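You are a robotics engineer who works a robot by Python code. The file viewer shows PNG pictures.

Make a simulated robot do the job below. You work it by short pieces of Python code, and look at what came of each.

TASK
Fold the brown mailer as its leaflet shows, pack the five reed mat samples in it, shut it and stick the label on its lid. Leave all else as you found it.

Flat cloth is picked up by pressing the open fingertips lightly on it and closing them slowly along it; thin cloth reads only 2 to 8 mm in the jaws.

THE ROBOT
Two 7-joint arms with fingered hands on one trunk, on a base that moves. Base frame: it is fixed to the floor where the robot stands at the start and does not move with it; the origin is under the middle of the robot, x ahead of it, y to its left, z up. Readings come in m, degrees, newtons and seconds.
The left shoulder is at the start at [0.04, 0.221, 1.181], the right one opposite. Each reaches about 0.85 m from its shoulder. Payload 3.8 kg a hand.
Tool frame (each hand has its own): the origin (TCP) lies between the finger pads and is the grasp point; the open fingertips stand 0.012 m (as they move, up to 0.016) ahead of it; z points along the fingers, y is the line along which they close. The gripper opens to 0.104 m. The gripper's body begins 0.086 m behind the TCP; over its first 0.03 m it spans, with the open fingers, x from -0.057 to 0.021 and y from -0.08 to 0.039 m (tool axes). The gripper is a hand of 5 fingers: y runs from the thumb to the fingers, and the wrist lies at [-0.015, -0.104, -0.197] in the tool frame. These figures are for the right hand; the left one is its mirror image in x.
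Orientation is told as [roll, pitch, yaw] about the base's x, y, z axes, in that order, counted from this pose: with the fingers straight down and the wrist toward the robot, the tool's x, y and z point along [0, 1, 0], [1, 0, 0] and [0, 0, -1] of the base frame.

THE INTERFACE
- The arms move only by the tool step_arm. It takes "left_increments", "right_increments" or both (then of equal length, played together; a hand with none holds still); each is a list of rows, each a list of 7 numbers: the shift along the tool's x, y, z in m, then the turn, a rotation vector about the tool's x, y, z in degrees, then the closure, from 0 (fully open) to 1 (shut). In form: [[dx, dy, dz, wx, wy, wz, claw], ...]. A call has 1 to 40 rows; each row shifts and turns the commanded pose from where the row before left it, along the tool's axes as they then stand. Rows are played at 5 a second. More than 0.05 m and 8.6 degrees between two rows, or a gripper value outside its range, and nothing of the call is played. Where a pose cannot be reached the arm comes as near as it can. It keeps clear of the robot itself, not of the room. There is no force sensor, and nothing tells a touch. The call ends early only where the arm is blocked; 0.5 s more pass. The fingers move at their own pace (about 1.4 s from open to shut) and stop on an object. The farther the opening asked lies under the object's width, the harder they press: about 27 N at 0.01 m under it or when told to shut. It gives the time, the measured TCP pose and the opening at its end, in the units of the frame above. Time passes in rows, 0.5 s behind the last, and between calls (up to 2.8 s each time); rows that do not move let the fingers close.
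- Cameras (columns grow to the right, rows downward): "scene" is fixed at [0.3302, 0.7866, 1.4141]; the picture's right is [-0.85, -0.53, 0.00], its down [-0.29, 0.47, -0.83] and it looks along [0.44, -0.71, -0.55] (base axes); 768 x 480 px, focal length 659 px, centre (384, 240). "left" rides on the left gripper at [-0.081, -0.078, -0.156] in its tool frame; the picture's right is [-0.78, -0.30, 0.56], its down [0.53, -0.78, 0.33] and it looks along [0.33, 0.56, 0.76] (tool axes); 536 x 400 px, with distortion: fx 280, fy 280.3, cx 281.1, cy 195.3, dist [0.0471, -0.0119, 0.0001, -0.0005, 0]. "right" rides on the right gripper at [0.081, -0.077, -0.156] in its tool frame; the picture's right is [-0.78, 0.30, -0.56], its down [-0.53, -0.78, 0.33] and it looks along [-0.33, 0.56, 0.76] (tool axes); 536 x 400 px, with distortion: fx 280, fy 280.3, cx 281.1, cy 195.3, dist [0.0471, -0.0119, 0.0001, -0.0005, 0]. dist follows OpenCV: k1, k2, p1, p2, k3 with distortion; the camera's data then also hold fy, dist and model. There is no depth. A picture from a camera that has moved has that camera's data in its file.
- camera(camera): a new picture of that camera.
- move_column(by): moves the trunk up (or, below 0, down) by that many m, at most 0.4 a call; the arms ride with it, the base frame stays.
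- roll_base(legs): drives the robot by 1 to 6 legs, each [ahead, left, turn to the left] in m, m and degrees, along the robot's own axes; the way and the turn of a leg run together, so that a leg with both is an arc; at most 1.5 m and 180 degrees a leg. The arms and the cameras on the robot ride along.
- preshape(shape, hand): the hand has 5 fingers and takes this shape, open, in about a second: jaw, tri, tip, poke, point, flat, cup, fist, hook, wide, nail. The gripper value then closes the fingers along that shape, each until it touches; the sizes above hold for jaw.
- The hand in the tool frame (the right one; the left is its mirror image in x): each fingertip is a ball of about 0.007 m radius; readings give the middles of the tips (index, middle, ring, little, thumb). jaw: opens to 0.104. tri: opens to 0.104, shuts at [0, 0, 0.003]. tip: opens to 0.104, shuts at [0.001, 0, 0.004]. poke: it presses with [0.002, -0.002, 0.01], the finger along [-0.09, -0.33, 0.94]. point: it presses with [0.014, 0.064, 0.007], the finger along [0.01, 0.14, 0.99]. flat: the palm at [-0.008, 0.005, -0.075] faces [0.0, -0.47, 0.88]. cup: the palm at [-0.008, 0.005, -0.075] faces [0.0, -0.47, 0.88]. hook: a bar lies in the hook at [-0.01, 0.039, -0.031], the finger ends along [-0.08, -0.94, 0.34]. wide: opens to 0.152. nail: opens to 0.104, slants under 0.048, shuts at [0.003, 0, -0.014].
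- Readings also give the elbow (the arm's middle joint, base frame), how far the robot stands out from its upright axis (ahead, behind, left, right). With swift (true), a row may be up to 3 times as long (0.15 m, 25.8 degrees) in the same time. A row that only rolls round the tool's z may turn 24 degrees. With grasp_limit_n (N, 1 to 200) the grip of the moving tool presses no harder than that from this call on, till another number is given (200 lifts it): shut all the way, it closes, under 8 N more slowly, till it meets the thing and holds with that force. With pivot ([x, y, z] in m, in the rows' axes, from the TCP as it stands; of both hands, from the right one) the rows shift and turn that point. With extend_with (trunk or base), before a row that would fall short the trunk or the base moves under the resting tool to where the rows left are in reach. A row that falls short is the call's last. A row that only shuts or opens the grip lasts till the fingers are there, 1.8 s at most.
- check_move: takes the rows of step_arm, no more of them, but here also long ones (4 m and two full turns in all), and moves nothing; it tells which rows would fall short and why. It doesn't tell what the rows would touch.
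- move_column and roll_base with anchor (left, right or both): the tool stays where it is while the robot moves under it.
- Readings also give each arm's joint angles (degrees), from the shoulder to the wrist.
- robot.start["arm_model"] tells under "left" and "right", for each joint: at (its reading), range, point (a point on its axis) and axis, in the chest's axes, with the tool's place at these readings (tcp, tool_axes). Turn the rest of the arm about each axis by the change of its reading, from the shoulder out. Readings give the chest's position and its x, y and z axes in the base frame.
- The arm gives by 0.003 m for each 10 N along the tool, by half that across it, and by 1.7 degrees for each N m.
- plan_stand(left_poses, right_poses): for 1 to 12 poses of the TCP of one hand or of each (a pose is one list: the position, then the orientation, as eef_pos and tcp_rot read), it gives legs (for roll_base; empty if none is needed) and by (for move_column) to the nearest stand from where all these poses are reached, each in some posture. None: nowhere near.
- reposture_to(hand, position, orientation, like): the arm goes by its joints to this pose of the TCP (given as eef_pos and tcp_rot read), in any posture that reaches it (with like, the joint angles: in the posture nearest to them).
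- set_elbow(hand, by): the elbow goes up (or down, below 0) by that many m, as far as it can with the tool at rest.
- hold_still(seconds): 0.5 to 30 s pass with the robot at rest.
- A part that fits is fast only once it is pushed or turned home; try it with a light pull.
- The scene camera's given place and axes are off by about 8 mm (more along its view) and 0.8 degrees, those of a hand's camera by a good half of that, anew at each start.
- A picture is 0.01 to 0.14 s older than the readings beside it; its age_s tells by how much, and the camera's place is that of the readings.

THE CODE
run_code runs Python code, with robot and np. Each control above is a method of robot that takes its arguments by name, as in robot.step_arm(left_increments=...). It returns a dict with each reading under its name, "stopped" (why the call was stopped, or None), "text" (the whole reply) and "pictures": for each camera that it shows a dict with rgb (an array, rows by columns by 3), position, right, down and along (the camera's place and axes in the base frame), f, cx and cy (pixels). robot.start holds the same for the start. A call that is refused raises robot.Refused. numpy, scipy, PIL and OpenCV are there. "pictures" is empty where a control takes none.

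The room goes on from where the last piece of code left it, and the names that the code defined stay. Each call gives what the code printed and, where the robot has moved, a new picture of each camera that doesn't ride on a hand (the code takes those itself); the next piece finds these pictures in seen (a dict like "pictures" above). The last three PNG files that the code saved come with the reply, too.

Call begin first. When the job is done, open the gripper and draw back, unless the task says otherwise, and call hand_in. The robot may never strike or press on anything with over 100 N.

Request:
begin()

```text
The code runs in /workdir/runs/start0.
time_s: 0.0
left_eef_pos: [0.4783, 0.0832, 0.9552]
left_tcp_rot: [-0.1, 0.1, 0.0]
left_grip_width: 0.1036
left_shape: jaw
left_fingertips: [[-0.0059, 0.0578, 0.0027], [0.0114, 0.0589, 0.0041], [0.0272, 0.0606, 0.0004], [0.0432, 0.0564, -0.0193], [0.0001, -0.0584, 0.0013]]
left_joint angles: [29.7, 5.4, -25.1, 121.3, -0.9, -107.0, 25.4]
left_elbow: [0.1795, 0.2347, 0.9221]
right_eef_pos: [0.3887, -0.2626, 0.9965]
right_tcp_rot: [0.1, 0.0, 0.1]
right_grip_width: 0.1036
right_shape: jaw
right_fingertips: [[0.006, 0.0585, 0.0029], [-0.0109, 0.0588, 0.0041], [-0.0276, 0.0589, 0.0004], [-0.0435, 0.0567, -0.0187], [0.0005, -0.058, 0.0012]]
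right_joint angles: [39.0, 95.5, -30.5, 143.8, 64.1, -65.8, 58.2]
right_elbow: [0.0553, -0.5104, 1.2074]
trunk travel left (down, up): [-0.257, 0.2]
robot x, y, heading: [-0.0011, -0.002, 0.2]
stands out: [0.555, 0.316, 0.302, 0.583]
chest position: [0.0006, -0.0015, 1.1847]
chest axes: [[0.9944, 0.0, -0.1059], [0.0, 1.0, 0.0001], [0.1059, -0.0001, 0.9944]]
at 0 s; pictures: scene
```

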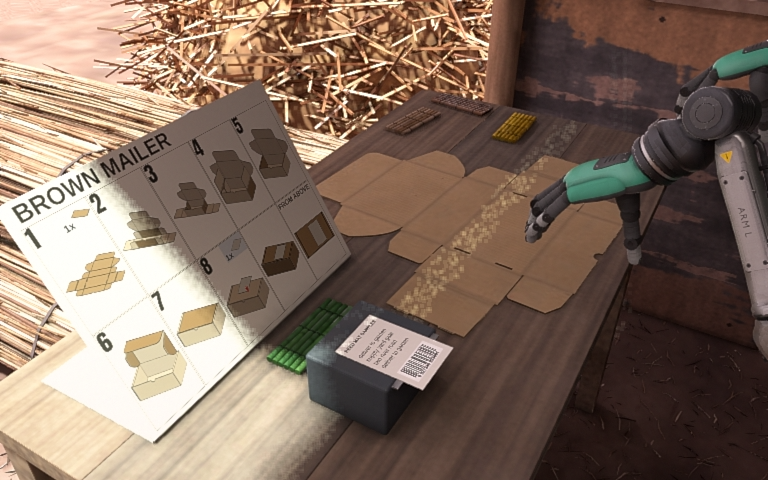

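```python
from PIL import Image
import cv2, json
print({k:v for k,v in robot.start.items() if k not in ('pictures','text')})
s=robot.start['pictures']['scene']
print({k:v for k,v in s.items() if k!='rgb'})
def save(im,name,scale=1,box=None):
    I=Image.fromarray(im)
    if box: I=I.crop(box)
    if scale!=1: I=I.resize((int(I.width*scale),int(I.height*scale)),Image.LANCZOS)
    I.save(name)
save(s['rgb'],'a.png',3.5,(0,70,370,450))
L=robot.camera(camera='left');R=robot.camera(camera='right')
print({k:v for k,v in L['pictures']['left'].items() if k!='rgb'})
save(L['pictures']['left']['rgb'],'l.png',2);save(R['pictures']['right']['rgb'],'r.png',2)
```

```text
{'stopped': None, 'time_s': 0.0, 'left_eef_pos': [0.4783, 0.0832, 0.9552], 'left_tcp_rot': [-0.1, 0.1, 0.0], 'left_grip_width': 0.1036, 'left_shape': 'jaw', 'left_fingertips': [[-0.0059, 0.0578, 0.0027], [0.0114, 0.0589, 0.0041], [0.0272, 0.0606, 0.0004], [0.0432, 0.0564, -0.0193], [0.0001, -0.0584, 0.0013]], 'left_joint angles': [29.7, 5.4, -25.1, 121.3, -0.9, -107.0, 25.4], 'left_elbow': [0.1795, 0.2347, 0.9221], 'right_eef_pos': [0.3887, -0.2626, 0.9965], 'right_tcp_rot': [0.1, 0.0, 0.1], 'right_grip_width': 0.1036, 'right_shape': 'jaw', 'right_fingertips': [[0.006, 0.0585, 0.0029], [-0.0109, 0.0588, 0.0041], [-0.0276, 0.0589, 0.0004], [-0.0435, 0.0567, -0.0187], [0.0005, -0.058, 0.0012]], 'right_joint angles': [39.0, 95.5, -30.5, 143.8, 64.1, -65.8, 58.2], 'right_elbow': [0.0553, -0.5104, 1.2074], 'trunk travel left (down, up)': [-0.257, 0.2], 'robot x, y, heading': [-0.0011, -0.002, 0.2], 'stands out': [0.555, 0.316, 0.302, 0.583], 'chest position': [0.0006, -0.0015, 1.1847], 'chest axes': [[0.9944, 0.0, -0.1059], [0.0, 1.0, 0.0001], [0.1059, -0.0001, 0.9944]], 'arm_model': {'left': {'at': [29.73, 5.39, -25.12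, 121.31, -0.92, -107.02, 25.38], 'range': [[-66.0, 170.0], [-23.0, 147.0], [-147.0, 147.0], [2.0, 144.0], [-164.0, 164.0], [-115.0, 115.0], [-172.0, 172.0]], 'point': [[0.0398, 0.1522, 0.0002], [0.0398, 0.2212, 0.0002], [0.083, 0.2294, -0.0755], [0.2079, 0.2361, -0.2399], [0.2781, 0.189, -0.1711], [0.3744, 0.0976, 0.0081], [0.4119, 0.0976, -0.0321]], 'axis': [[0.0, -1.0, 0.0001], [0.8682, 0.0, 0.4961], [-0.4939, -0.0938, 0.8644], [-0.3264, -0.9015, -0.2843], [-0.4319, 0.4098, -0.8034], [-0.3128, -0.9036, -0.2927], [-0.6825, -0.0005, 0.7309]], 'slides': [False, False, False, False, False, False, False], 'tcp': [0.499, 0.0827, -0.1771], 'tool_axes': [[-0.0005, 1.0, 0.0001], [0.9944, 0.0005, 0.1052], [0.1052, 0.0002, -0.9944]]}, 'right': {'at': [39.02, 95.49, -30.49, 143.81, 64.11, -65.79, 58.17], 'range': [[-66.0, 170.0], [-23.0, 147.0], [-147.0, 147.0], [2.0, 144.0], [-164.0, 164.0], [-115.0, 115.0], [-172.0, 172.0]], 'point': [[0.0398, -0.152, 0.0003], [0.0398, -0.221, 0.0003], [0.0345, -0.3082, 0.0068], [0.0514, -0.5131, 0.0264], [0.1402, -0.4504, 0.0343], [0.2811, -0.2776, 0.0407], [0.3186, -0.2776, 0.0005]], 'axis': [[0.0, -1.0, 0.0001], [-0.7768, 0.0, -0.6298], [-0.0603, -0.9954, 0.0745], [-0.146, 0.0826, 0.9858], [0.6317, 0.7747, 0.0287], [0.6212, -0.528, 0.5791], [0.682, 0.0002, -0.7314]], 'slides': [False, False, False, False, False, False, False], 'tcp': [0.4056, -0.2625, -0.1445], 'tool_axes': [[0.0004, 1.0, 0.0007], [0.9945, -0.0005, 0.1045], [0.1045, 0.0006, -0.9945]]}}}
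{'position': array([0.3302, 0.7866, 1.4141]), 'right': array([-0.8509, -0.5253,  0.    ]), 'down': array([-0.2915,  0.4722, -0.8319]), 'along': array([ 0.437 , -0.7079, -0.5549]), 'f': 659.4, 'cx': 384.0, 'cy': 240.0, 'age_s': 0.118}
{'position': array([3.9960e-01, 1.0000e-03, 1.1111e+00]), 'right': array([-0.2963, -0.7752, -0.5579]), 'down': array([-0.7772,  0.5352, -0.331 ]), 'along': array([ 0.5551,  0.3355, -0.7611]), 'f': 280.0, 'cx': 281.1, 'cy': 195.3, 'fy': 280.3, 'dist': array([ 0.0471, -0.0119,  0.0001, -0.0005,  0.    ]), 'model': 'radial', 'age_s': 0.013}
at 0 s; pictures: a.png, l.png, r.png
```

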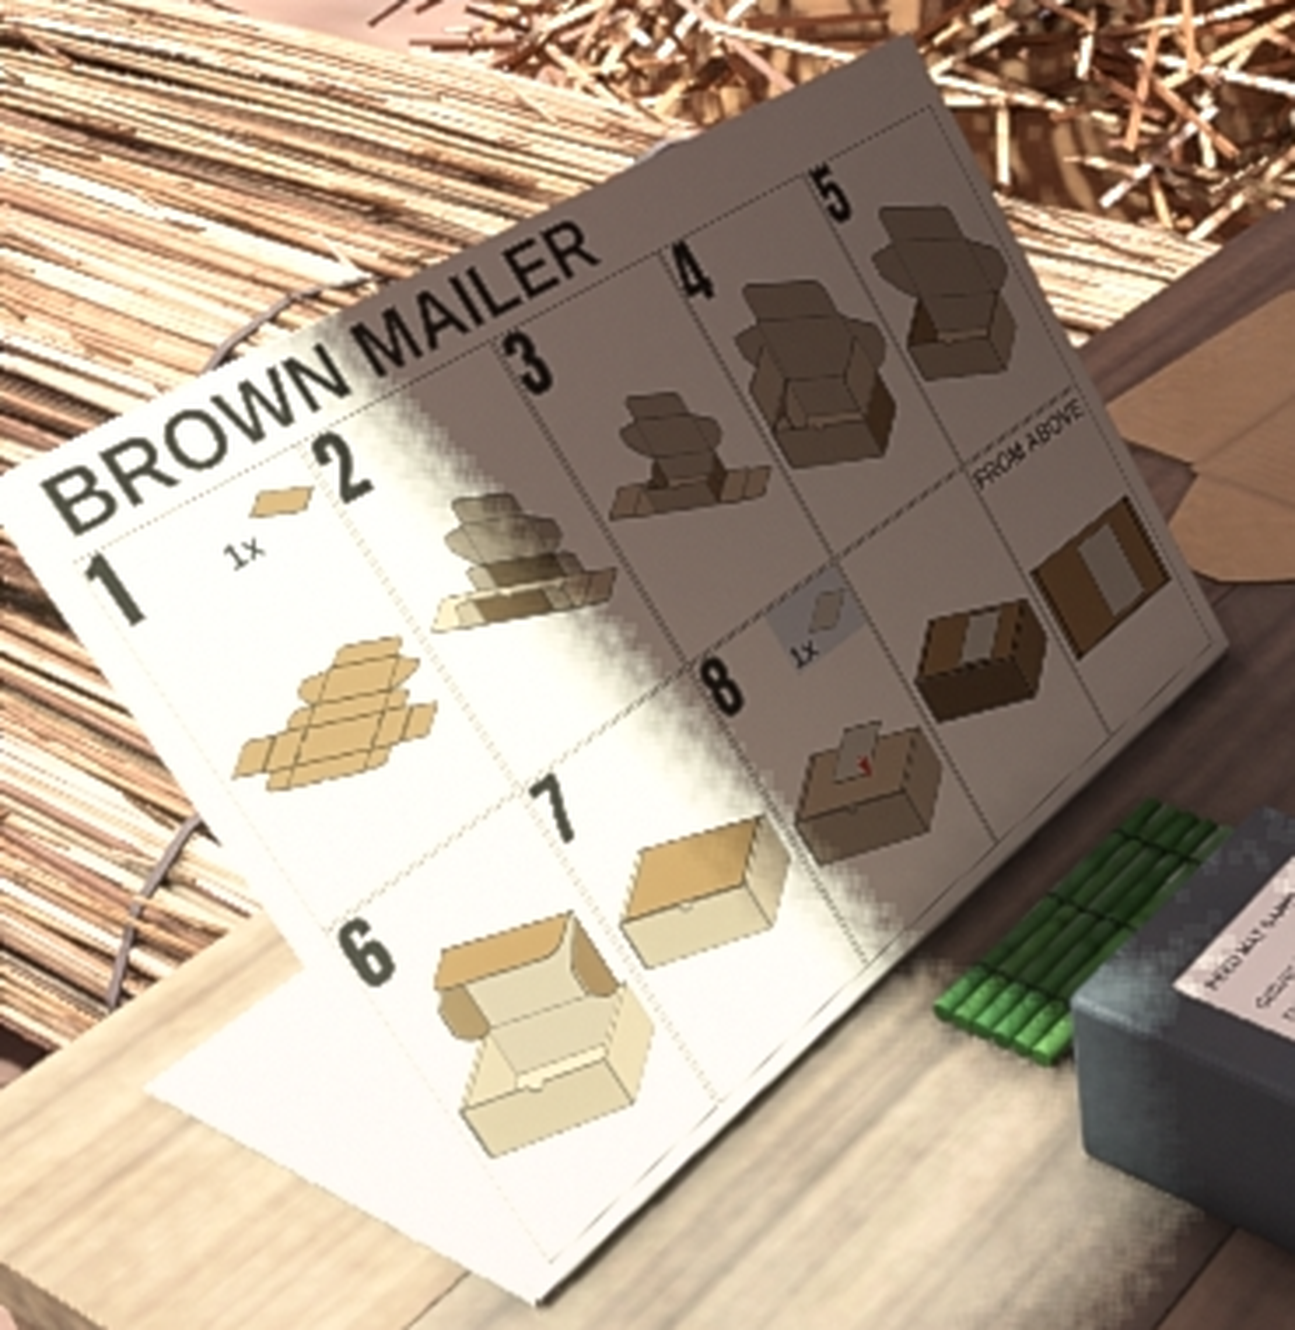

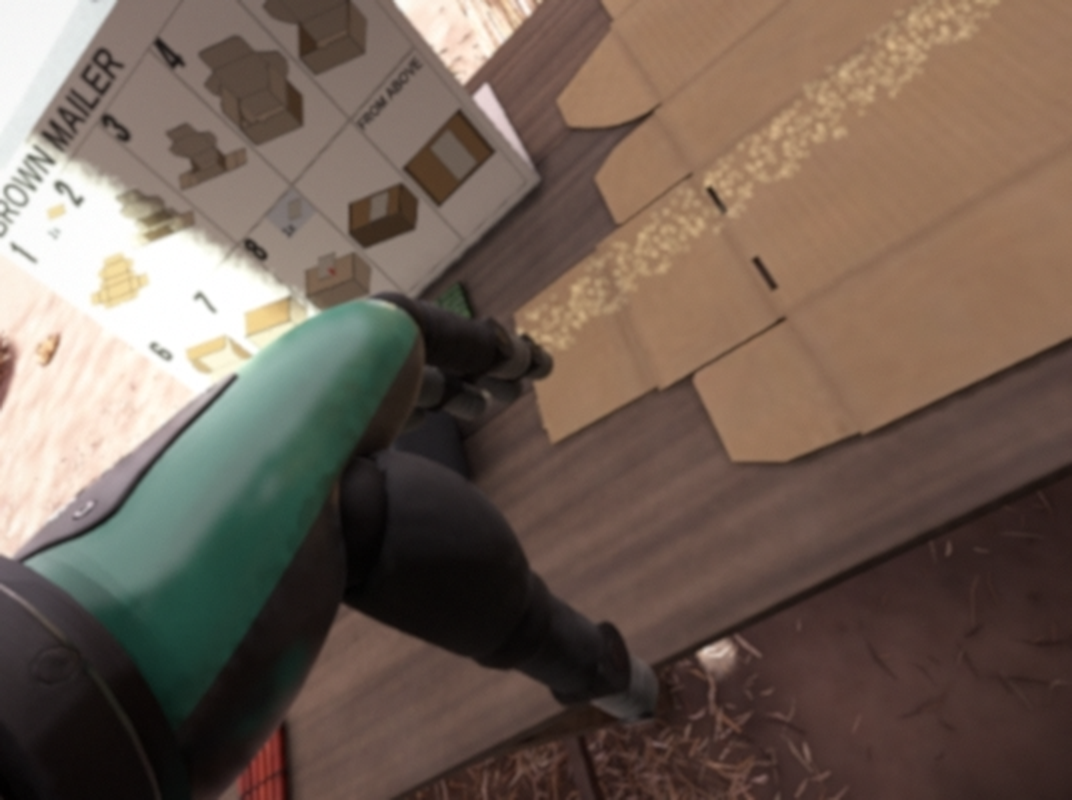

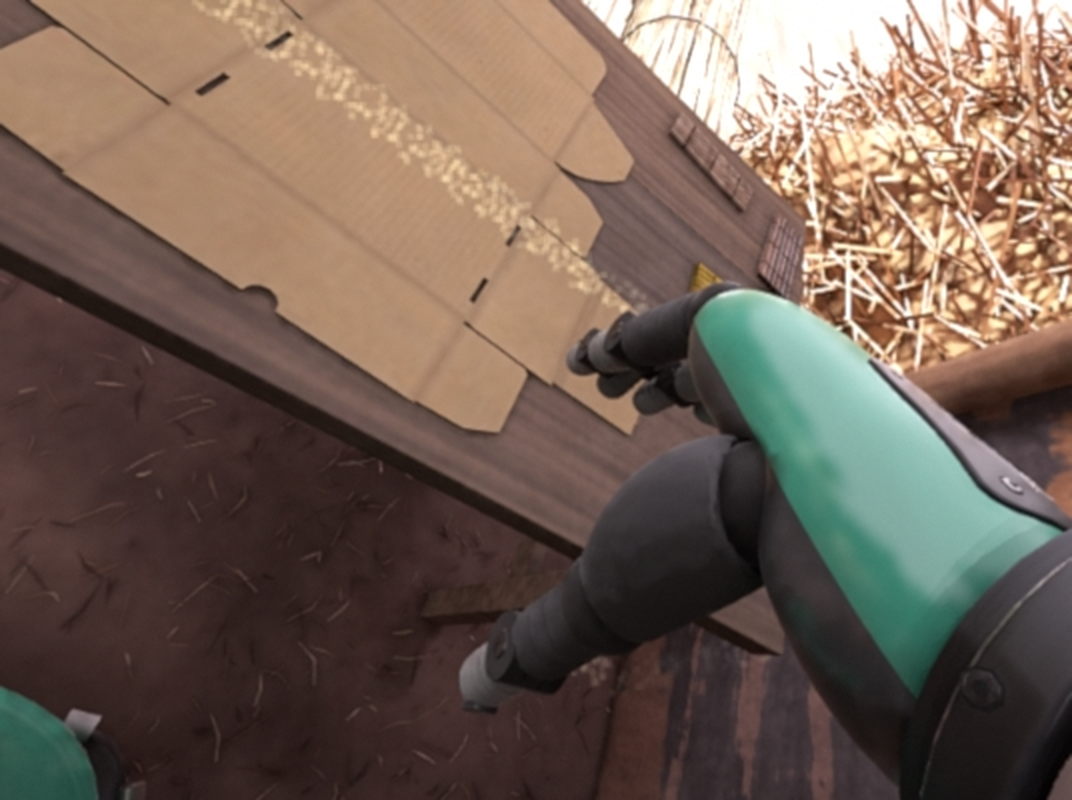

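```python
from scipy.spatial.transform import Rotation as Rot
import time
np.set_printoptions(precision=4,suppress=True,linewidth=150)
R0=np.array([[0,1,0],[1,0,0],[0,0,-1.]]).T
def rpy2R(r): return Rot.from_euler('xyz',r,degrees=True).as_matrix()@R0
def R2rpy(R): return Rot.from_matrix(R@R0.T).as_euler('xyz',degrees=True)
def Kd(c):
    K=np.array([[c['f'],0,c['cx']],[0,c.get('fy',c['f']),c['cy']],[0,0,1.]])
    return K,np.array(c.get('dist',np.zeros(5)),float)
def CR(c): return np.array([c['right'],c['down'],c['along']],float)
def ray(c,uv):
    K,d=Kd(c)
    p=cv2.undistortPoints(np.array(uv,float).reshape(-1,1,2),K,d).reshape(-1,2)
    v=np.c_[p,np.ones(len(p))]@CR(c)
    v/=np.linalg.norm(v,axis=1)[:,None]
    return v[0] if np.ndim(uv)==1 else v
def onz(c,uv,z):
    v=ray(c,uv);o=np.array(c['position'])
    return o+v*((z-o[2])/v[...,2])[...,None]
def proj(c,P):
    K,d=Kd(c);P=np.array(P,float)
    Q=(P.reshape(-1,3)-c['position'])@CR(c).T
    uv,_=cv2.projectPoints(Q,np.zeros(3),np.zeros(3),K,d)
    uv=uv.reshape(-1,2)
    return uv[0] if P.ndim==1 else uv
def tri(obs):
    A=np.zeros((3,3));b=np.zeros(3)
    for c,uv in obs:
        v=ray(c,uv);M=np.eye(3)-np.outer(v,v);A+=M;b+=M@c['position']
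    P=np.linalg.solve(A,b)
    return P,[float(np.round(np.linalg.norm(np.cross(P-c['position'],ray(c,uv))),4)) for c,uv in obs]
S0=s;L0=L['pictures']['left'];Rr0=R['pictures']['right']
for name,o in dict(
 slotLf=[(L0,(765/2,273/2)),(Rr0,(212/2,85/2))],
 slotLb=[(L0,(716/2,199/2)),(Rr0,(278/2,41/2))],
 earL=[(L0,(694/2,378/2)),(Rr0,(52/2,27/2)),(S0,(507,296))],
 cornerFL=[(L0,(785/2,319/2)),(Rr0,(169/2,102/2))],
 wingLf=[(L0,(553/2,443/2)),(S0,(463,336))],
 lidflapR=[(Rr0,(630/2,176/2)),(S0,(460,159))],
 ).items(): print(name,tri(o))
save(s['rgb'],'a.png',3,(300,80,700,400))
```

```text
slotLf (array([ 0.6139, -0.0182,  0.7975]), [0.0001, 0.0001])
slotLb (array([ 0.6869, -0.0212,  0.798 ]), [0.0009, 0.0009])
earL (array([0.573 , 0.0474, 0.8074]), [0.0023, 0.0028, 0.0032])
cornerFL (array([ 0.5794, -0.0122,  0.7985]), [0.0011, 0.0011])
wingLf (array([0.5914, 0.1563, 0.8062]), [0.0017, 0.0017])
lidflapR (array([ 0.8298, -0.3123,  0.8156]), [0.0036, 0.0036])
at 0 s; pictures: a.png
```

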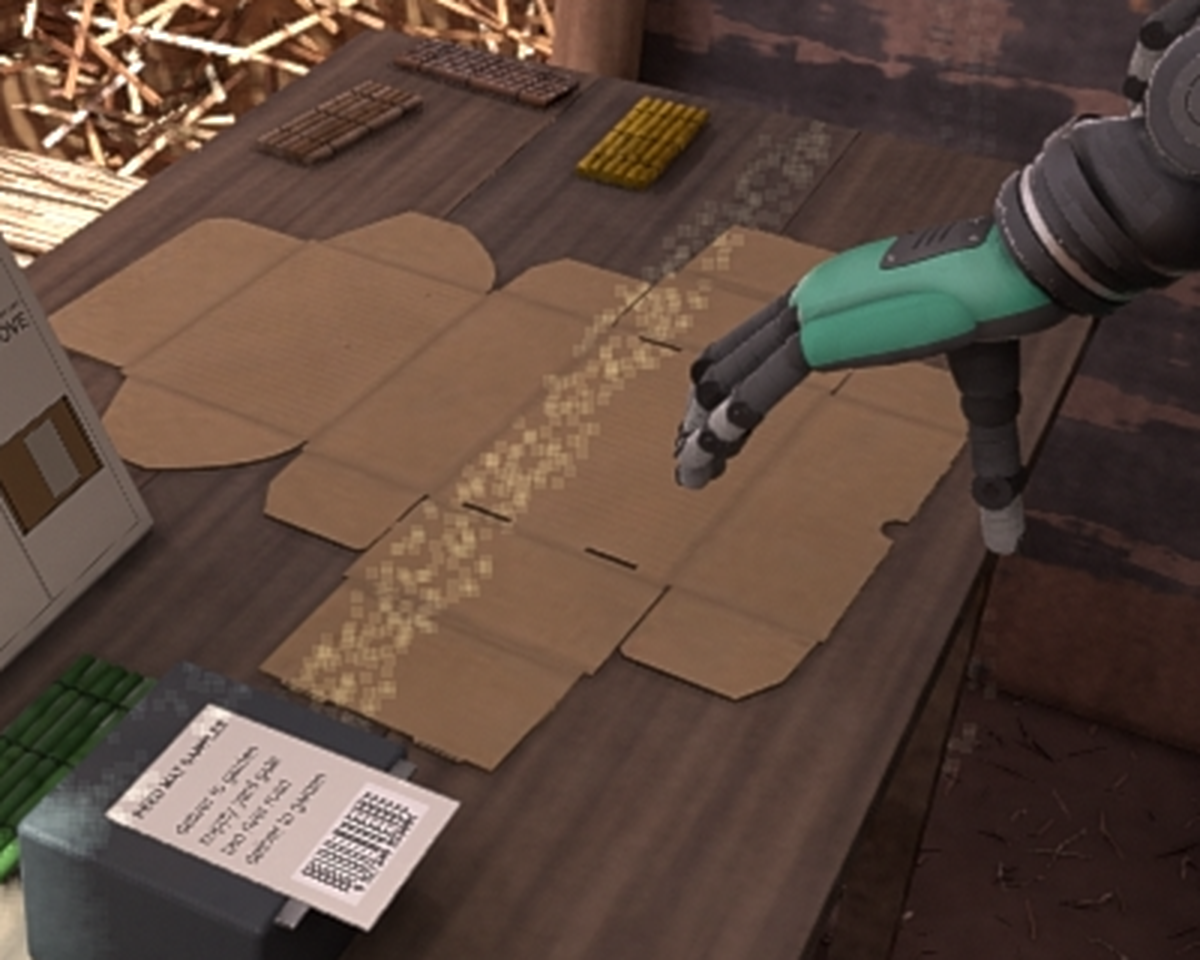

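```python
ST={'last':robot.start}
def upd(r):
    ST['last']=r; return r
def pose(h):
    r=ST['last']; return np.array(r[h+'_eef_pos']),rpy2R(r[h+'_tcp_rot'])
CMD={h:list(pose(h))+[0.0] for h in ('left','right')}
def sync(h=None):
    for k in ([h] if h else ['left','right']):
        p,Rm=pose(k);CMD[k][0]=p;CMD[k][1]=Rm
def asR(o):
    o=np.array(o,float); return o if o.ndim==2 else rpy2R(o)
def interp(a,b,n):
    p0,Ra,g0=a;p1,Rb,g1=b
    rv=Rot.from_matrix(Ra.T@Rb).as_rotvec()
    return [(p0+(p1-p0)*t,Ra@Rot.from_rotvec(rv*t).as_matrix(),g0+(g1-g0)*t) for t in np.arange(1,n+1)/n]
def nsteps(a,b,v,w):
    return max(1,int(np.ceil(np.linalg.norm(b[0]-a[0])/v-1e-6)),int(np.ceil(np.degrees(Rot.from_matrix(a[1].T@b[1]).magnitude())/w-1e-6)))
def full(prev,wp):
    p=prev[0] if wp[0] is None else np.array(wp[0],float)
    Rm=prev[1] if len(wp)<2 or wp[1] is None else asR(wp[1])
    g=prev[2] if len(wp)<3 or wp[2] is None else wp[2]
    return (p,Rm,g)
def rows_of(start,seq):
    out=[];p,Rm,_=start
    for q,Q,g in seq:
        out.append([float(x) for x in list(Rm.T@(q-p))+list(Rot.from_matrix(Rm.T@Q).as_rotvec(degrees=True))+[min(1,max(0,g))]])
        p,Rm=q,Q
    return out
def plan(l=None,r=None,v=0.03,w=7):
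    W={h:x for h,x in (('left',l),('right',r)) if x}
    n=max(len(x) for x in W.values())
    seq={h:[] for h in W};cur={h:tuple(CMD[h]) for h in W}
    for i in range(n):
        nx={h:(full(cur[h],W[h][i]) if i<len(W[h]) else cur[h]) for h in W}
        k=max(nsteps(cur[h],nx[h],v,w) for h in W)
        for h in W: seq[h]+=interp(cur[h],nx[h],k)
        cur=nx
    return seq
def status(hs=('left','right')):
    r=ST['last']
    for h in hs:
        p,Rm=pose(h)
        print(h,p,r[h+'_tcp_rot'],'w',r[h+'_grip_width'],'err',p-CMD[h][0],'rot err %.1f'%np.degrees(Rot.from_matrix(Rm.T@CMD[h][1]).magnitude()),'J',r[h+'_joint angles'])
def go(l=None,r=None,v=0.03,w=7,quiet=False,**kw):
    seq=plan(l,r,v,w);N=len(next(iter(seq.values())))
    for i in range(0,N,40):
        a={h+'_increments':rows_of(CMD[h],seq[h][i:i+40]) for h in seq}
        res=upd(robot.step_arm(**a,**kw))
        for h in seq: CMD[h]=list(seq[h][min(N,i+40)-1])
        if res['stopped']:
            print('STOPPED',res['stopped']);status(seq.keys());
            for h in seq: sync(h)
            return False
    if not quiet: status(seq.keys())
    return True
def chk(l=None,r=None):
    seq=plan(l,r,v=0.5,w=60)
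    res=robot.check_move(**{h+'_increments':rows_of(CMD[h],seq[h]) for h in seq})
    print(res['text'][:900]);return res
def cam(n):
    return robot.camera(camera=n)['pictures'][n]
def top(c,z,x0,x1,y0,y1,ppm=1500,grid=0.05):
    # view: x up, y to the left
    H=int((x1-x0)*ppm);Wd=int((y1-y0)*ppm)
    X,Y=np.meshgrid(x1-np.arange(H)/ppm,y1-np.arange(Wd)/ppm,indexing='ij')
    P=np.stack([X,Y,np.full_like(X,z)],-1).reshape(-1,3)
    Q=(P-c['position'])@CR(c).T
    K,d=Kd(c);x=Q[:,0]/Q[:,2];y=Q[:,1]/Q[:,2];r2=x*x+y*y
    f=1+d[0]*r2+d[1]*r2*r2
    u=K[0,0]*(x*f+2*d[2]*x*y+d[3]*(r2+2*x*x))+K[0,2];vv=K[1,1]*(y*f+d[2]*(r2+2*y*y)+2*d[3]*x*y)+K[1,2]
    bad=(Q[:,2]<=0)|(r2>3);u[bad]=-10
    im=cv2.remap(c['rgb'],u.reshape(H,Wd).astype(np.float32),vv.reshape(H,Wd).astype(np.float32),cv2.INTER_CUBIC)
    if grid:
        ov=im.copy()
        for gx in np.arange(np.ceil(x0/grid)*grid,x1,grid):
            yy=int(round((x1-gx)*ppm));cv2.line(ov,(0,yy),(Wd,yy),(0,255,255),1);cv2.putText(im,'%.2f'%gx,(2,yy-2),0,0.45,(255,255,0),1);cv2.putText(ov,'%.2f'%gx,(2,yy-2),0,0.45,(255,255,0),1)
        for gy in np.arange(np.ceil(y0/grid)*grid,y1,grid):
            xx=int(round((y1-gy)*ppm));cv2.line(ov,(xx,0),(xx,H),(0,255,255),1);cv2.putText(im,'%.2f'%gy,(xx+2,12),0,0.45,(255,255,0),1);cv2.putText(ov,'%.2f'%gy,(xx+2,12),0,0.45,(255,255,0),1)
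        im=cv2.addWeighted(im,0.75,ov,0.25,0)
    return im
save(top(S0,0.80,0.35,1.25,-0.7,0.7,1000,0.1),'a.png')
save(top(L0,0.80,0.35,1.05,-0.45,0.5,1300,0.05),'b.png')
save(top(Rr0,0.80,0.35,1.15,-0.75,0.2,1300,0.05),'c.png')
print(onz(S0,[(155,441),(351,259),(42,380)],0.8))
```

```text
[[0.8191 0.4968 0.8   ]
 [0.8301 0.0779 0.8   ]
 [1.0156 0.5052 0.8   ]]
at 0 s; pictures: a.png, b.png, c.png
```

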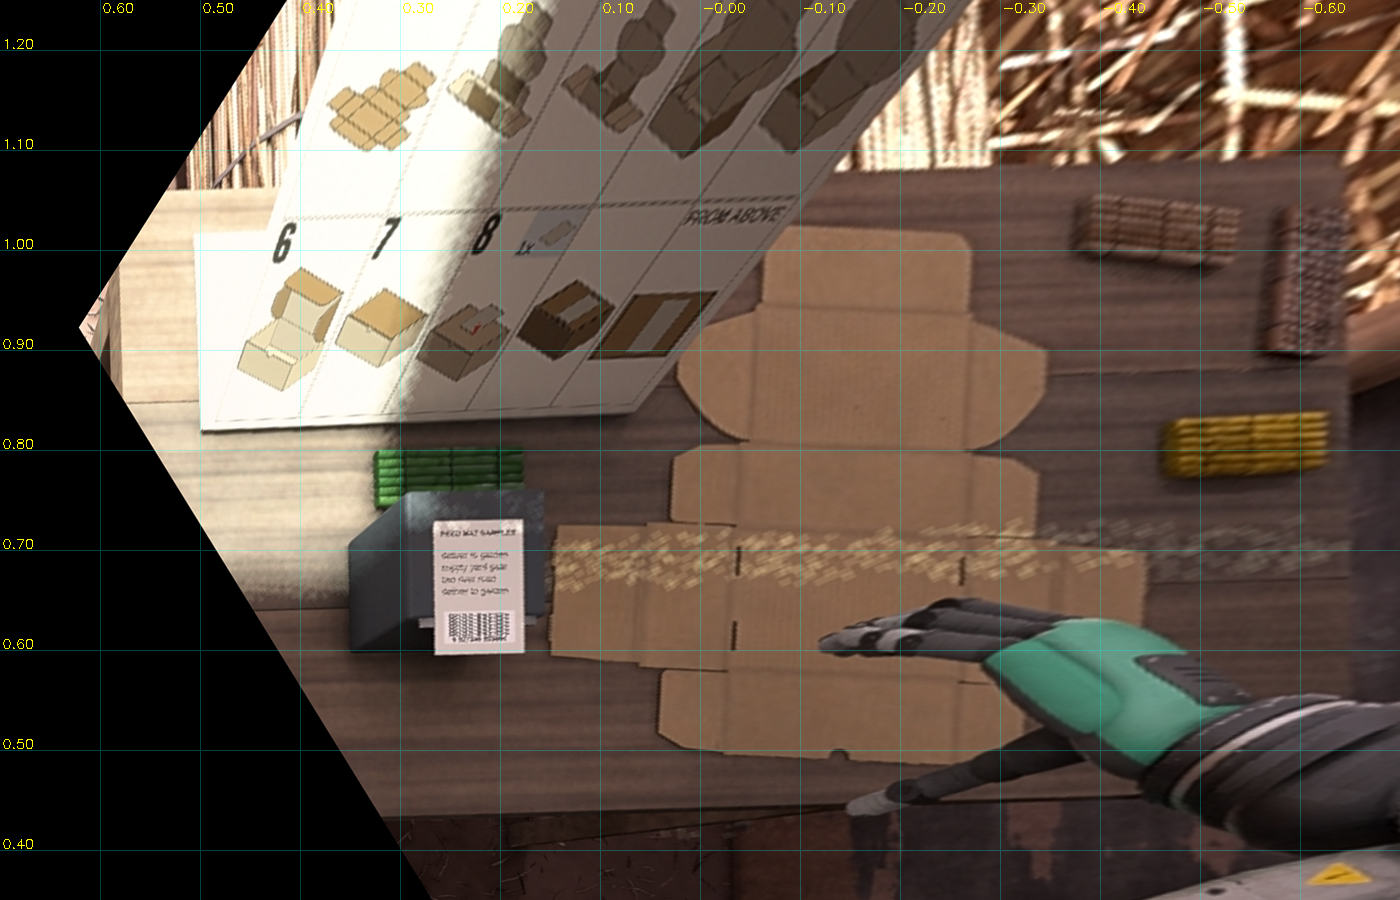

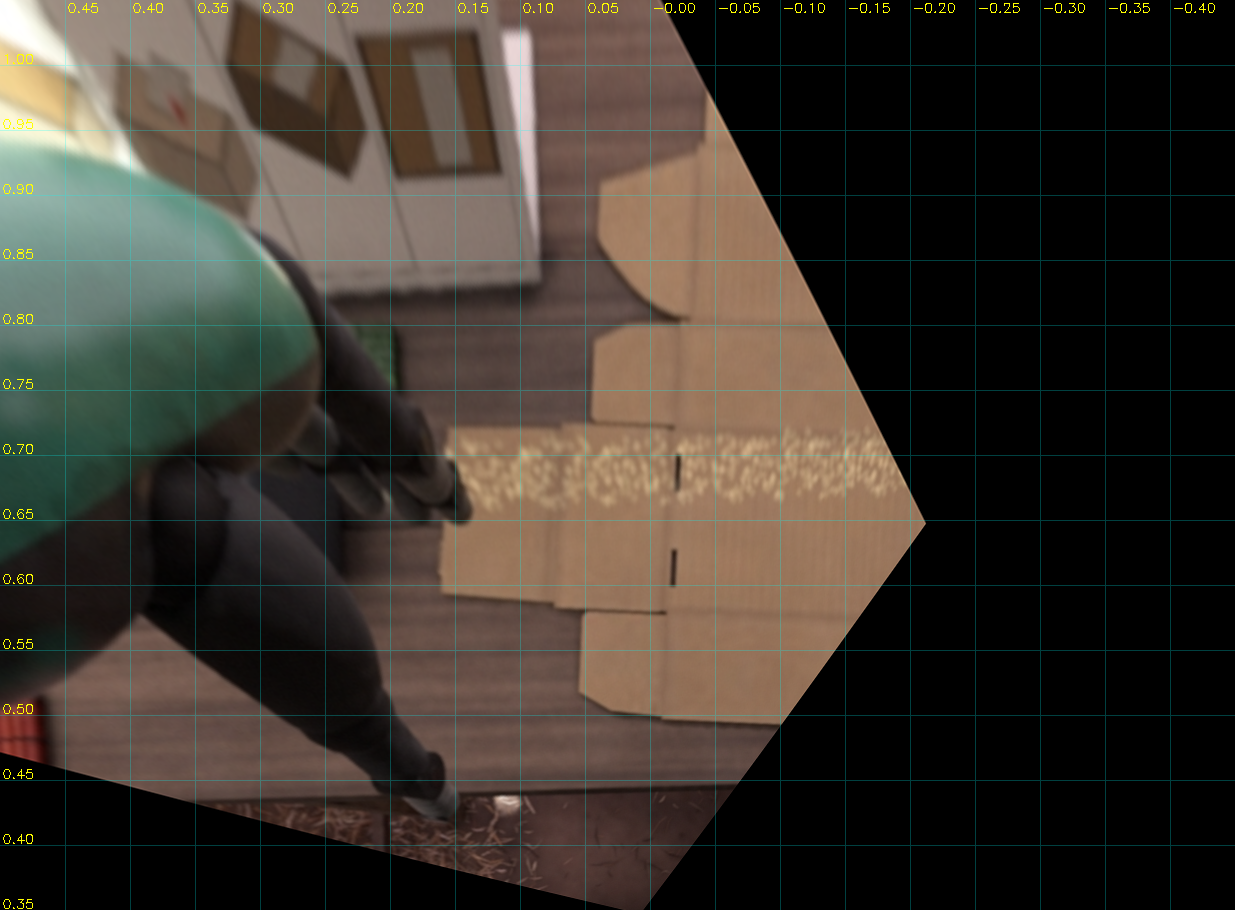

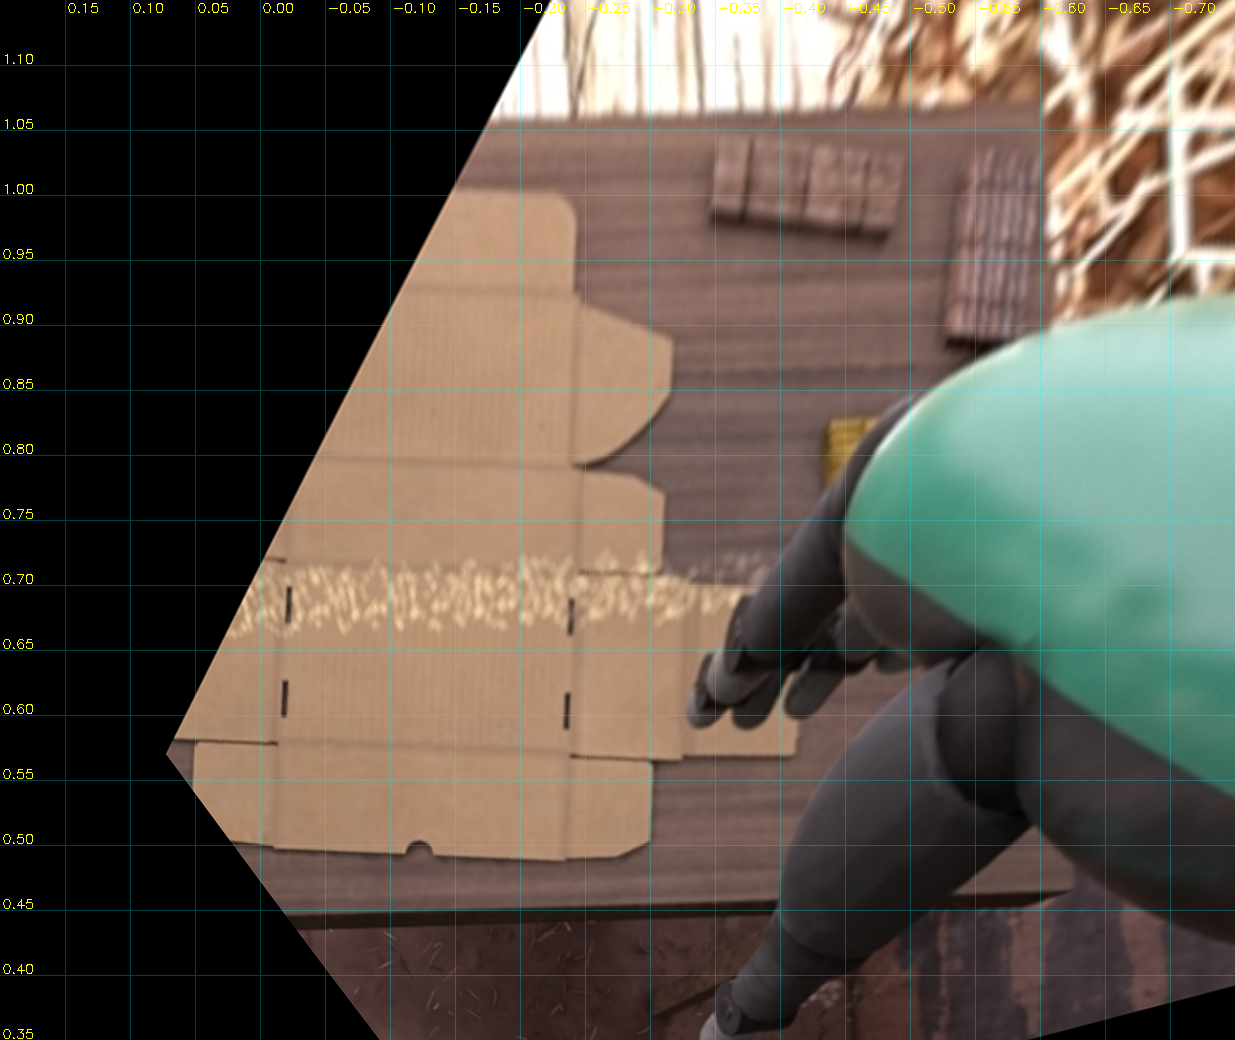

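```python
CAMP={'left':np.array([-0.081,-0.078,-0.156]),'right':np.array([0.081,-0.077,-0.156])}
Rl=rpy2R([0,-35,0])
p=np.array([0.62,0.2,1.06])-Rl@CAMP['left'];print(p)
go(l=[([0.5,0.12,1.03],None,0),(p,Rl,0.8)])
L1=cam('left');save(L1['rgb'],'l.png',2.5)
```

```text
[0.7734 0.281  0.977 ]
left [0.773  0.2808 0.9793] [0.4, -35.0, -0.3] w 0.0216 err [-0.0004 -0.0002  0.0023] rot err 0.3 J [50.6, 19.8, -14.7, 67.5, 16.8, -36.7, 8.5]
at 3 s; pictures: scene, l.png
```

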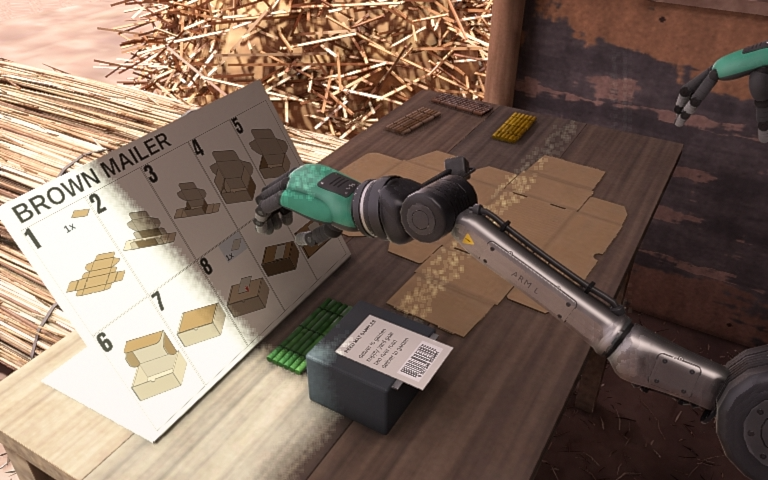

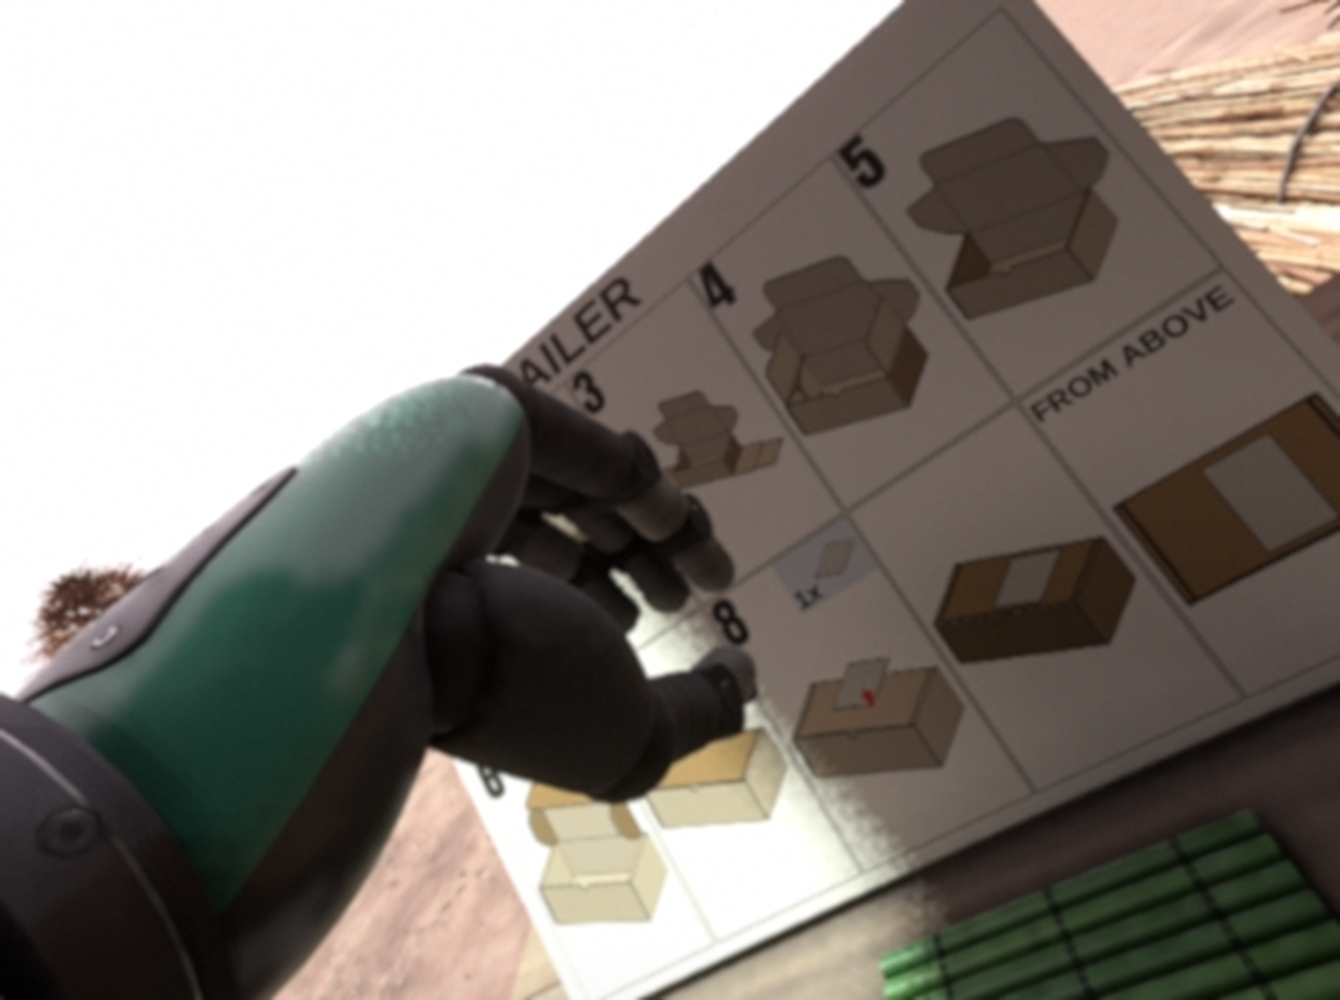

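```python
a,e=tri([(L1,(1003/2.5,8/2.5)),(S0,(266,100))]);print(a,e)
b,e=tri([(L1,(1032/2.5,792/2.5)),(S0,(285,311))]);print(b,e)
c_,e=tri([(L1,(718/2.5,940/2.5)),(S0,(206,385))]);print(c_,e)
n=np.cross(b-c_,a-b);n/=np.linalg.norm(n);ex=(b-c_)/np.linalg.norm(b-c_);ey=np.cross(n,ex);print(n,ex,ey)
def rect(c,o,ex,ey,w,h,ppm):
    U,V=np.meshgrid(np.arange(int(w*ppm))/ppm,h-np.arange(int(h*ppm))/ppm)
    P=o+U[...,None]*ex+V[...,None]*ey
    uv=proj(c,P.reshape(-1,3)).reshape(U.shape+(2,)).astype(np.float32)
    return cv2.remap(c['rgb'],uv[...,0],uv[...,1],cv2.INTER_CUBIC)
def gam(im,g=0.6): return (255*(im/255.)**g).astype(np.uint8)
o=c_-ex*0.09-ey*0.01
go(l=[([0.80,0.31,1.0],None,0.8)])
L2=cam('left')
go(l=[([0.80,0.43,1.0],None,0.8)])
L3=cam('left')
save(gam(rect(L2,o,ex,ey,0.43,0.27,3200)),'a.png')
save(gam(rect(L3,o,ex,ey,0.43,0.27,3200),0.9),'b.png')
```

```text
[0.9622 0.0972 1.0421] [0.0061, 0.0061]
[0.82   0.2544 0.82  ] [0.0015, 0.0015]
[0.818  0.4115 0.8145] [0.0015, 0.0015]
[-0.8394  0.0085  0.5435] [ 0.0124 -0.9993  0.0348] [0.5434 0.0359 0.8387]
left [0.8013 0.3096 1.0014] [0.3, -34.9, -0.3] w 0.0215 err [ 0.0013 -0.0004  0.0014] rot err 0.3 J [59.6, 20.7, -16.3, 55.6, 24.8, -34.0, 1.3]
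left [0.8001 0.4304 1.0013] [0.2, -34.9, -0.3] w 0.0215 err [0.0001 0.0004 0.0013] rot err 0.3 J [68.8, 27.7, -15.0, 35.2, 55.1, -29.4, -30.6]
at 6 s; pictures: scene, a.png, b.png
```

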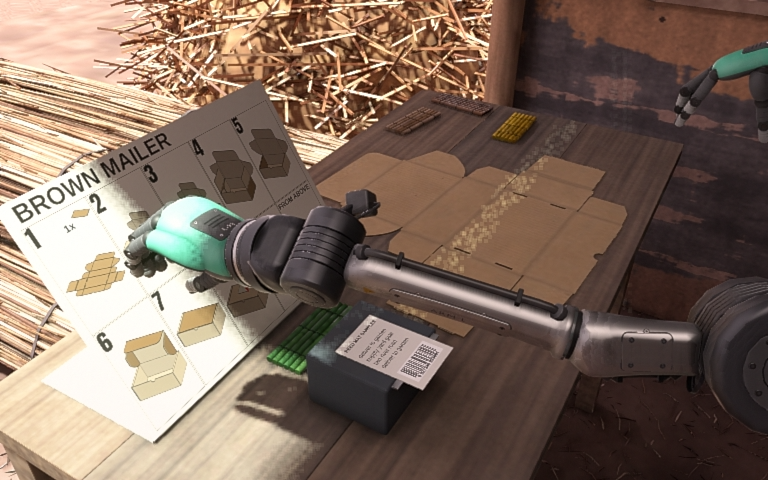

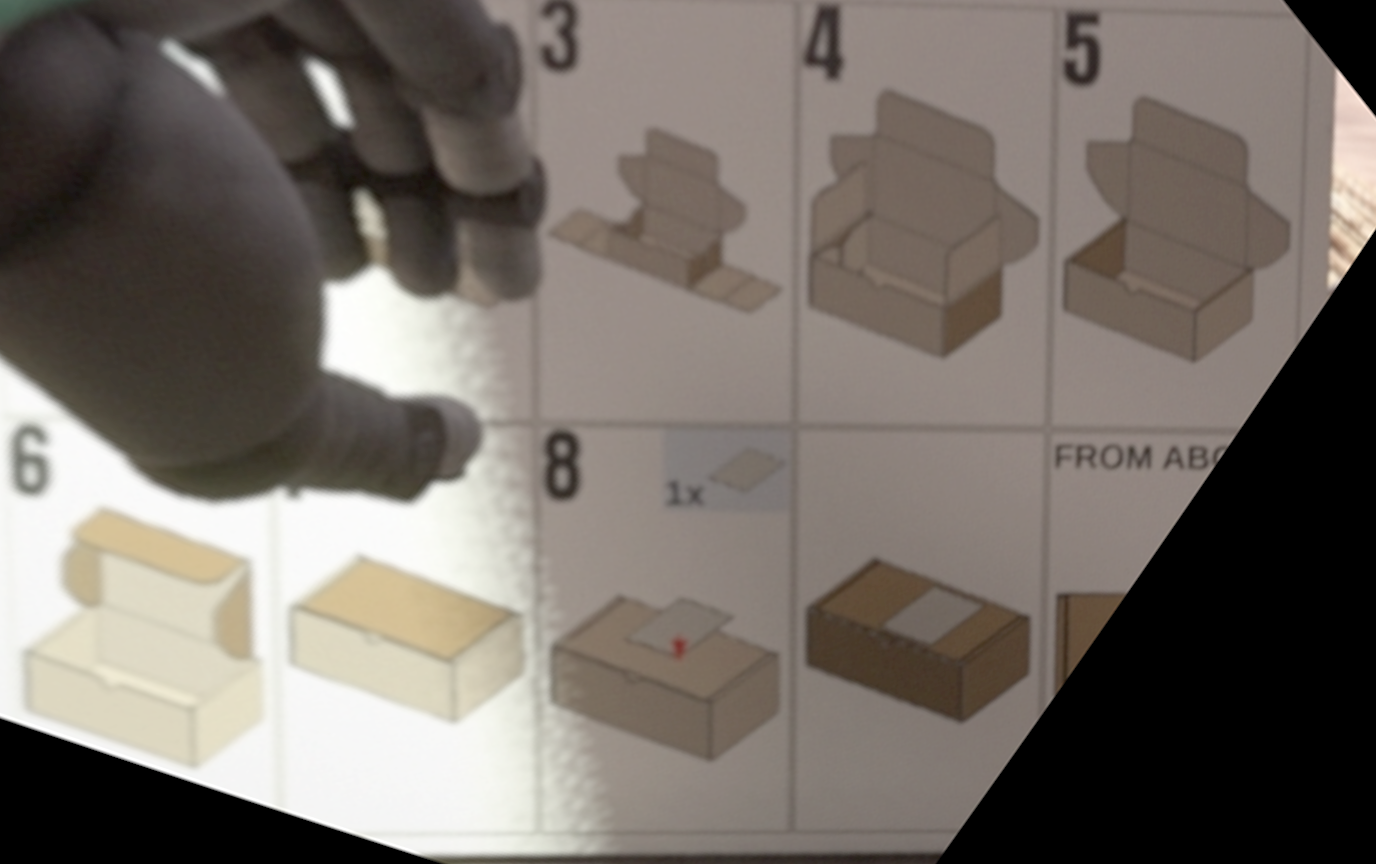

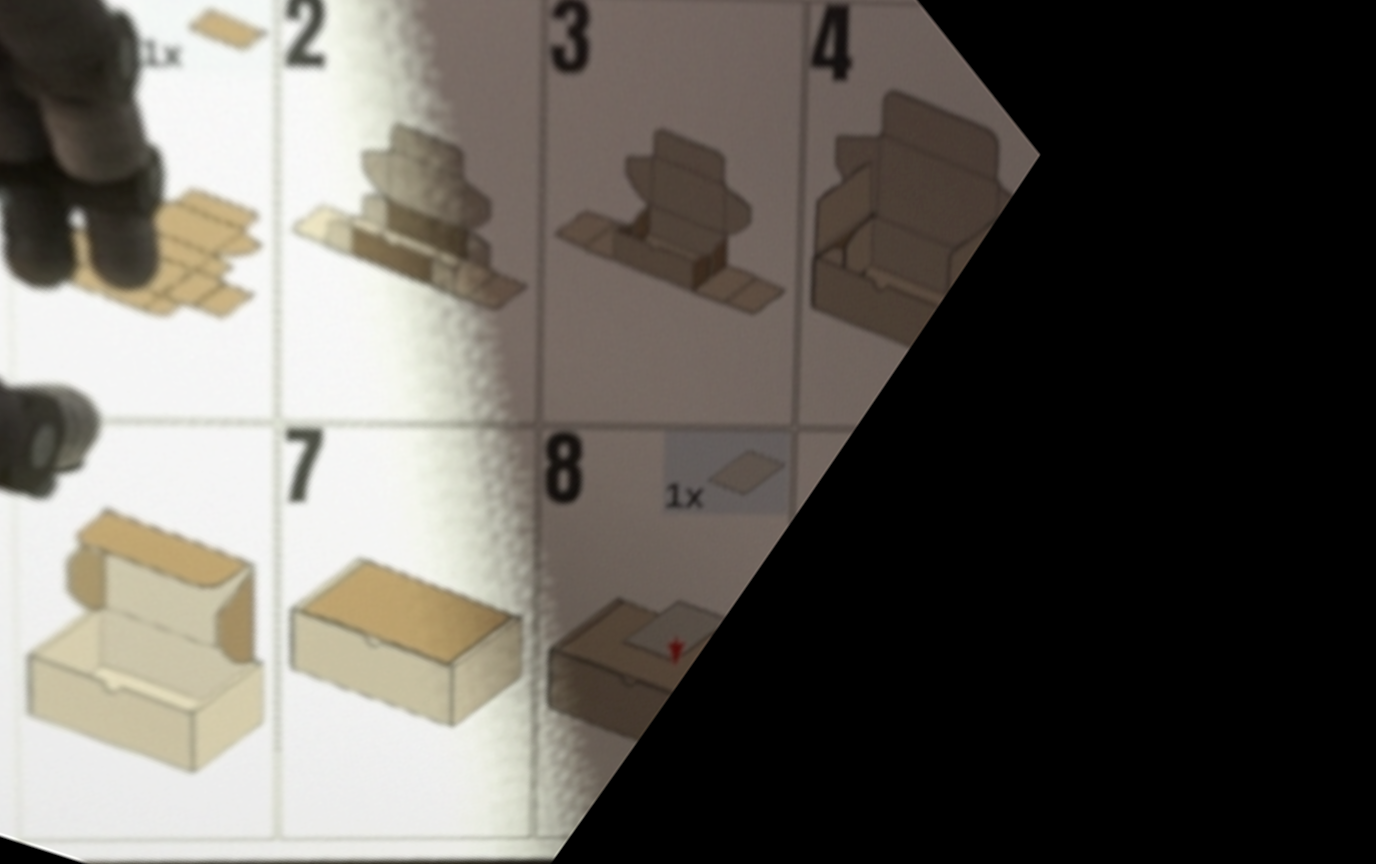

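```python
VL=[];VR=[]
go(l=[([0.68,0.3,1.03],[0,-20,0]),([0.6,0.12,1.0],[0,0,0],0.8)],r=[([0.45,-0.35,1.0],[0,0,0],0.8)])
VL.append(cam('left'))
go(l=[([0.58,0.1,0.93],[-15,10,0])]);VL.append(cam('left'))
go(l=[([0.62,0.05,0.98],[-10,0,-40])]);VL.append(cam('left'))
go(l=[([0.55,0.12,1.05],[-20,0,-20])]);VL.append(cam('left'))
go(l=[([0.45,0.25,1.05],[0,0,0])],r=[([0.58,-0.33,1.0],[0,0,0])]);VR.append(cam('right'))
go(r=[([0.58,-0.33,0.93],[15,10,0])]);VR.append(cam('right'))
go(r=[([0.62,-0.27,0.98],[10,0,40])]);VR.append(cam('right'))
go(r=[([0.55,-0.33,1.05],[20,0,20])]);VR.append(cam('right'))
go(r=[([0.42,-0.45,1.05],[0,0,0])])
S1=cam('scene')
save(np.vstack([np.hstack([v['rgb'] for v in VL[:2]]),np.hstack([v['rgb'] for v in VL[2:]])]),'a.png',1.4)
save(np.vstack([np.hstack([v['rgb'] for v in VR[:2]]),np.hstack([v['rgb'] for v in VR[2:]])]),'b.png',1.4)
```

```text
left [0.6015 0.1184 1.0003] [0.3, -0.1, 0.2] w 0.0215 err [ 0.0015 -0.0016  0.0003] rot err 0.4 J [56.3, 18.3, -32.2, 94.8, 22.3, -96.3, 32.1]
right [ 0.4512 -0.3497  1.0005] [0.1, 0.0, 0.1] w 0.0206 err [0.0012 0.0003 0.0005] rot err 0.1 J [38.3, 96.5, -31.4, 125.5, 72.9, -57.2, 39.0]
left [0.5803 0.0988 0.9315] [-15.0, 9.9, 0.0] w 0.0215 err [ 0.0003 -0.0012  0.0015] rot err 0.1 J [46.8, 16.5, -25.0, 91.7, 31.0, -91.3, 34.6]
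left [0.6197 0.0477 0.9806] [-10.0, -0.1, -40.0] w 0.0215 err [-0.0003 -0.0023  0.0006] rot err 0.1 J [61.3, 11.4, -27.4, 72.4, 49.9, -84.0, -8.3]
left [0.5501 0.1162 1.0509] [-19.8, -0.1, -19.7] w 0.0215 err [ 0.0001 -0.0038  0.0009] rot err 0.4 J [51.4, 22.3, -15.8, 100.9, 51.7, -96.0, 19.6]
left [0.4509 0.2477 1.0507] [0.3, 0.0, 0.0] w 0.0215 err [ 0.0009 -0.0023  0.0007] rot err 0.3 J [40.7, 54.1, -13.8, 130.5, 52.3, -101.8, 40.0]
right [ 0.5806 -0.3302  1.0013] [0.2, 0.1, 0.1] w 0.0206 err [ 0.0006 -0.0002  0.0013] rot err 0.2 J [56.1, 57.3, -34.6, 97.6, 55.3, -78.1, 25.2]
right [ 0.5816 -0.3301  0.9311] [15.1, 10.3, 0.0] w 0.0206 err [ 0.0016 -0.0001  0.0011] rot err 0.3 J [51.5, 52.9, -32.2, 83.0, 67.6, -75.0, 19.6]
right [ 0.6206 -0.2707  0.9807] [9.9, 0.3, 40.1] w 0.0206 err [ 0.0006 -0.0007  0.0007] rot err 0.3 J [65.9, 39.5, -33.8, 65.4, 78.4, -81.6, -26.5]
right [ 0.5508 -0.3304  1.0517] [20.0, 0.2, 19.8] w 0.0206 err [ 0.0008 -0.0004  0.0017] rot err 0.3 J [55.2, 58.0, -22.8, 85.7, 87.2, -82.1, 0.0]
right [ 0.4208 -0.4499  1.0515] [-0.1, 0.1, -0.2] w 0.0206 err [0.0008 0.0001 0.0015] rot err 0.2 J [39.3, 118.3, -37.2, 117.2, 103.0, -42.9, 12.8]
at 21 s; pictures: scene, a.png, b.png
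```

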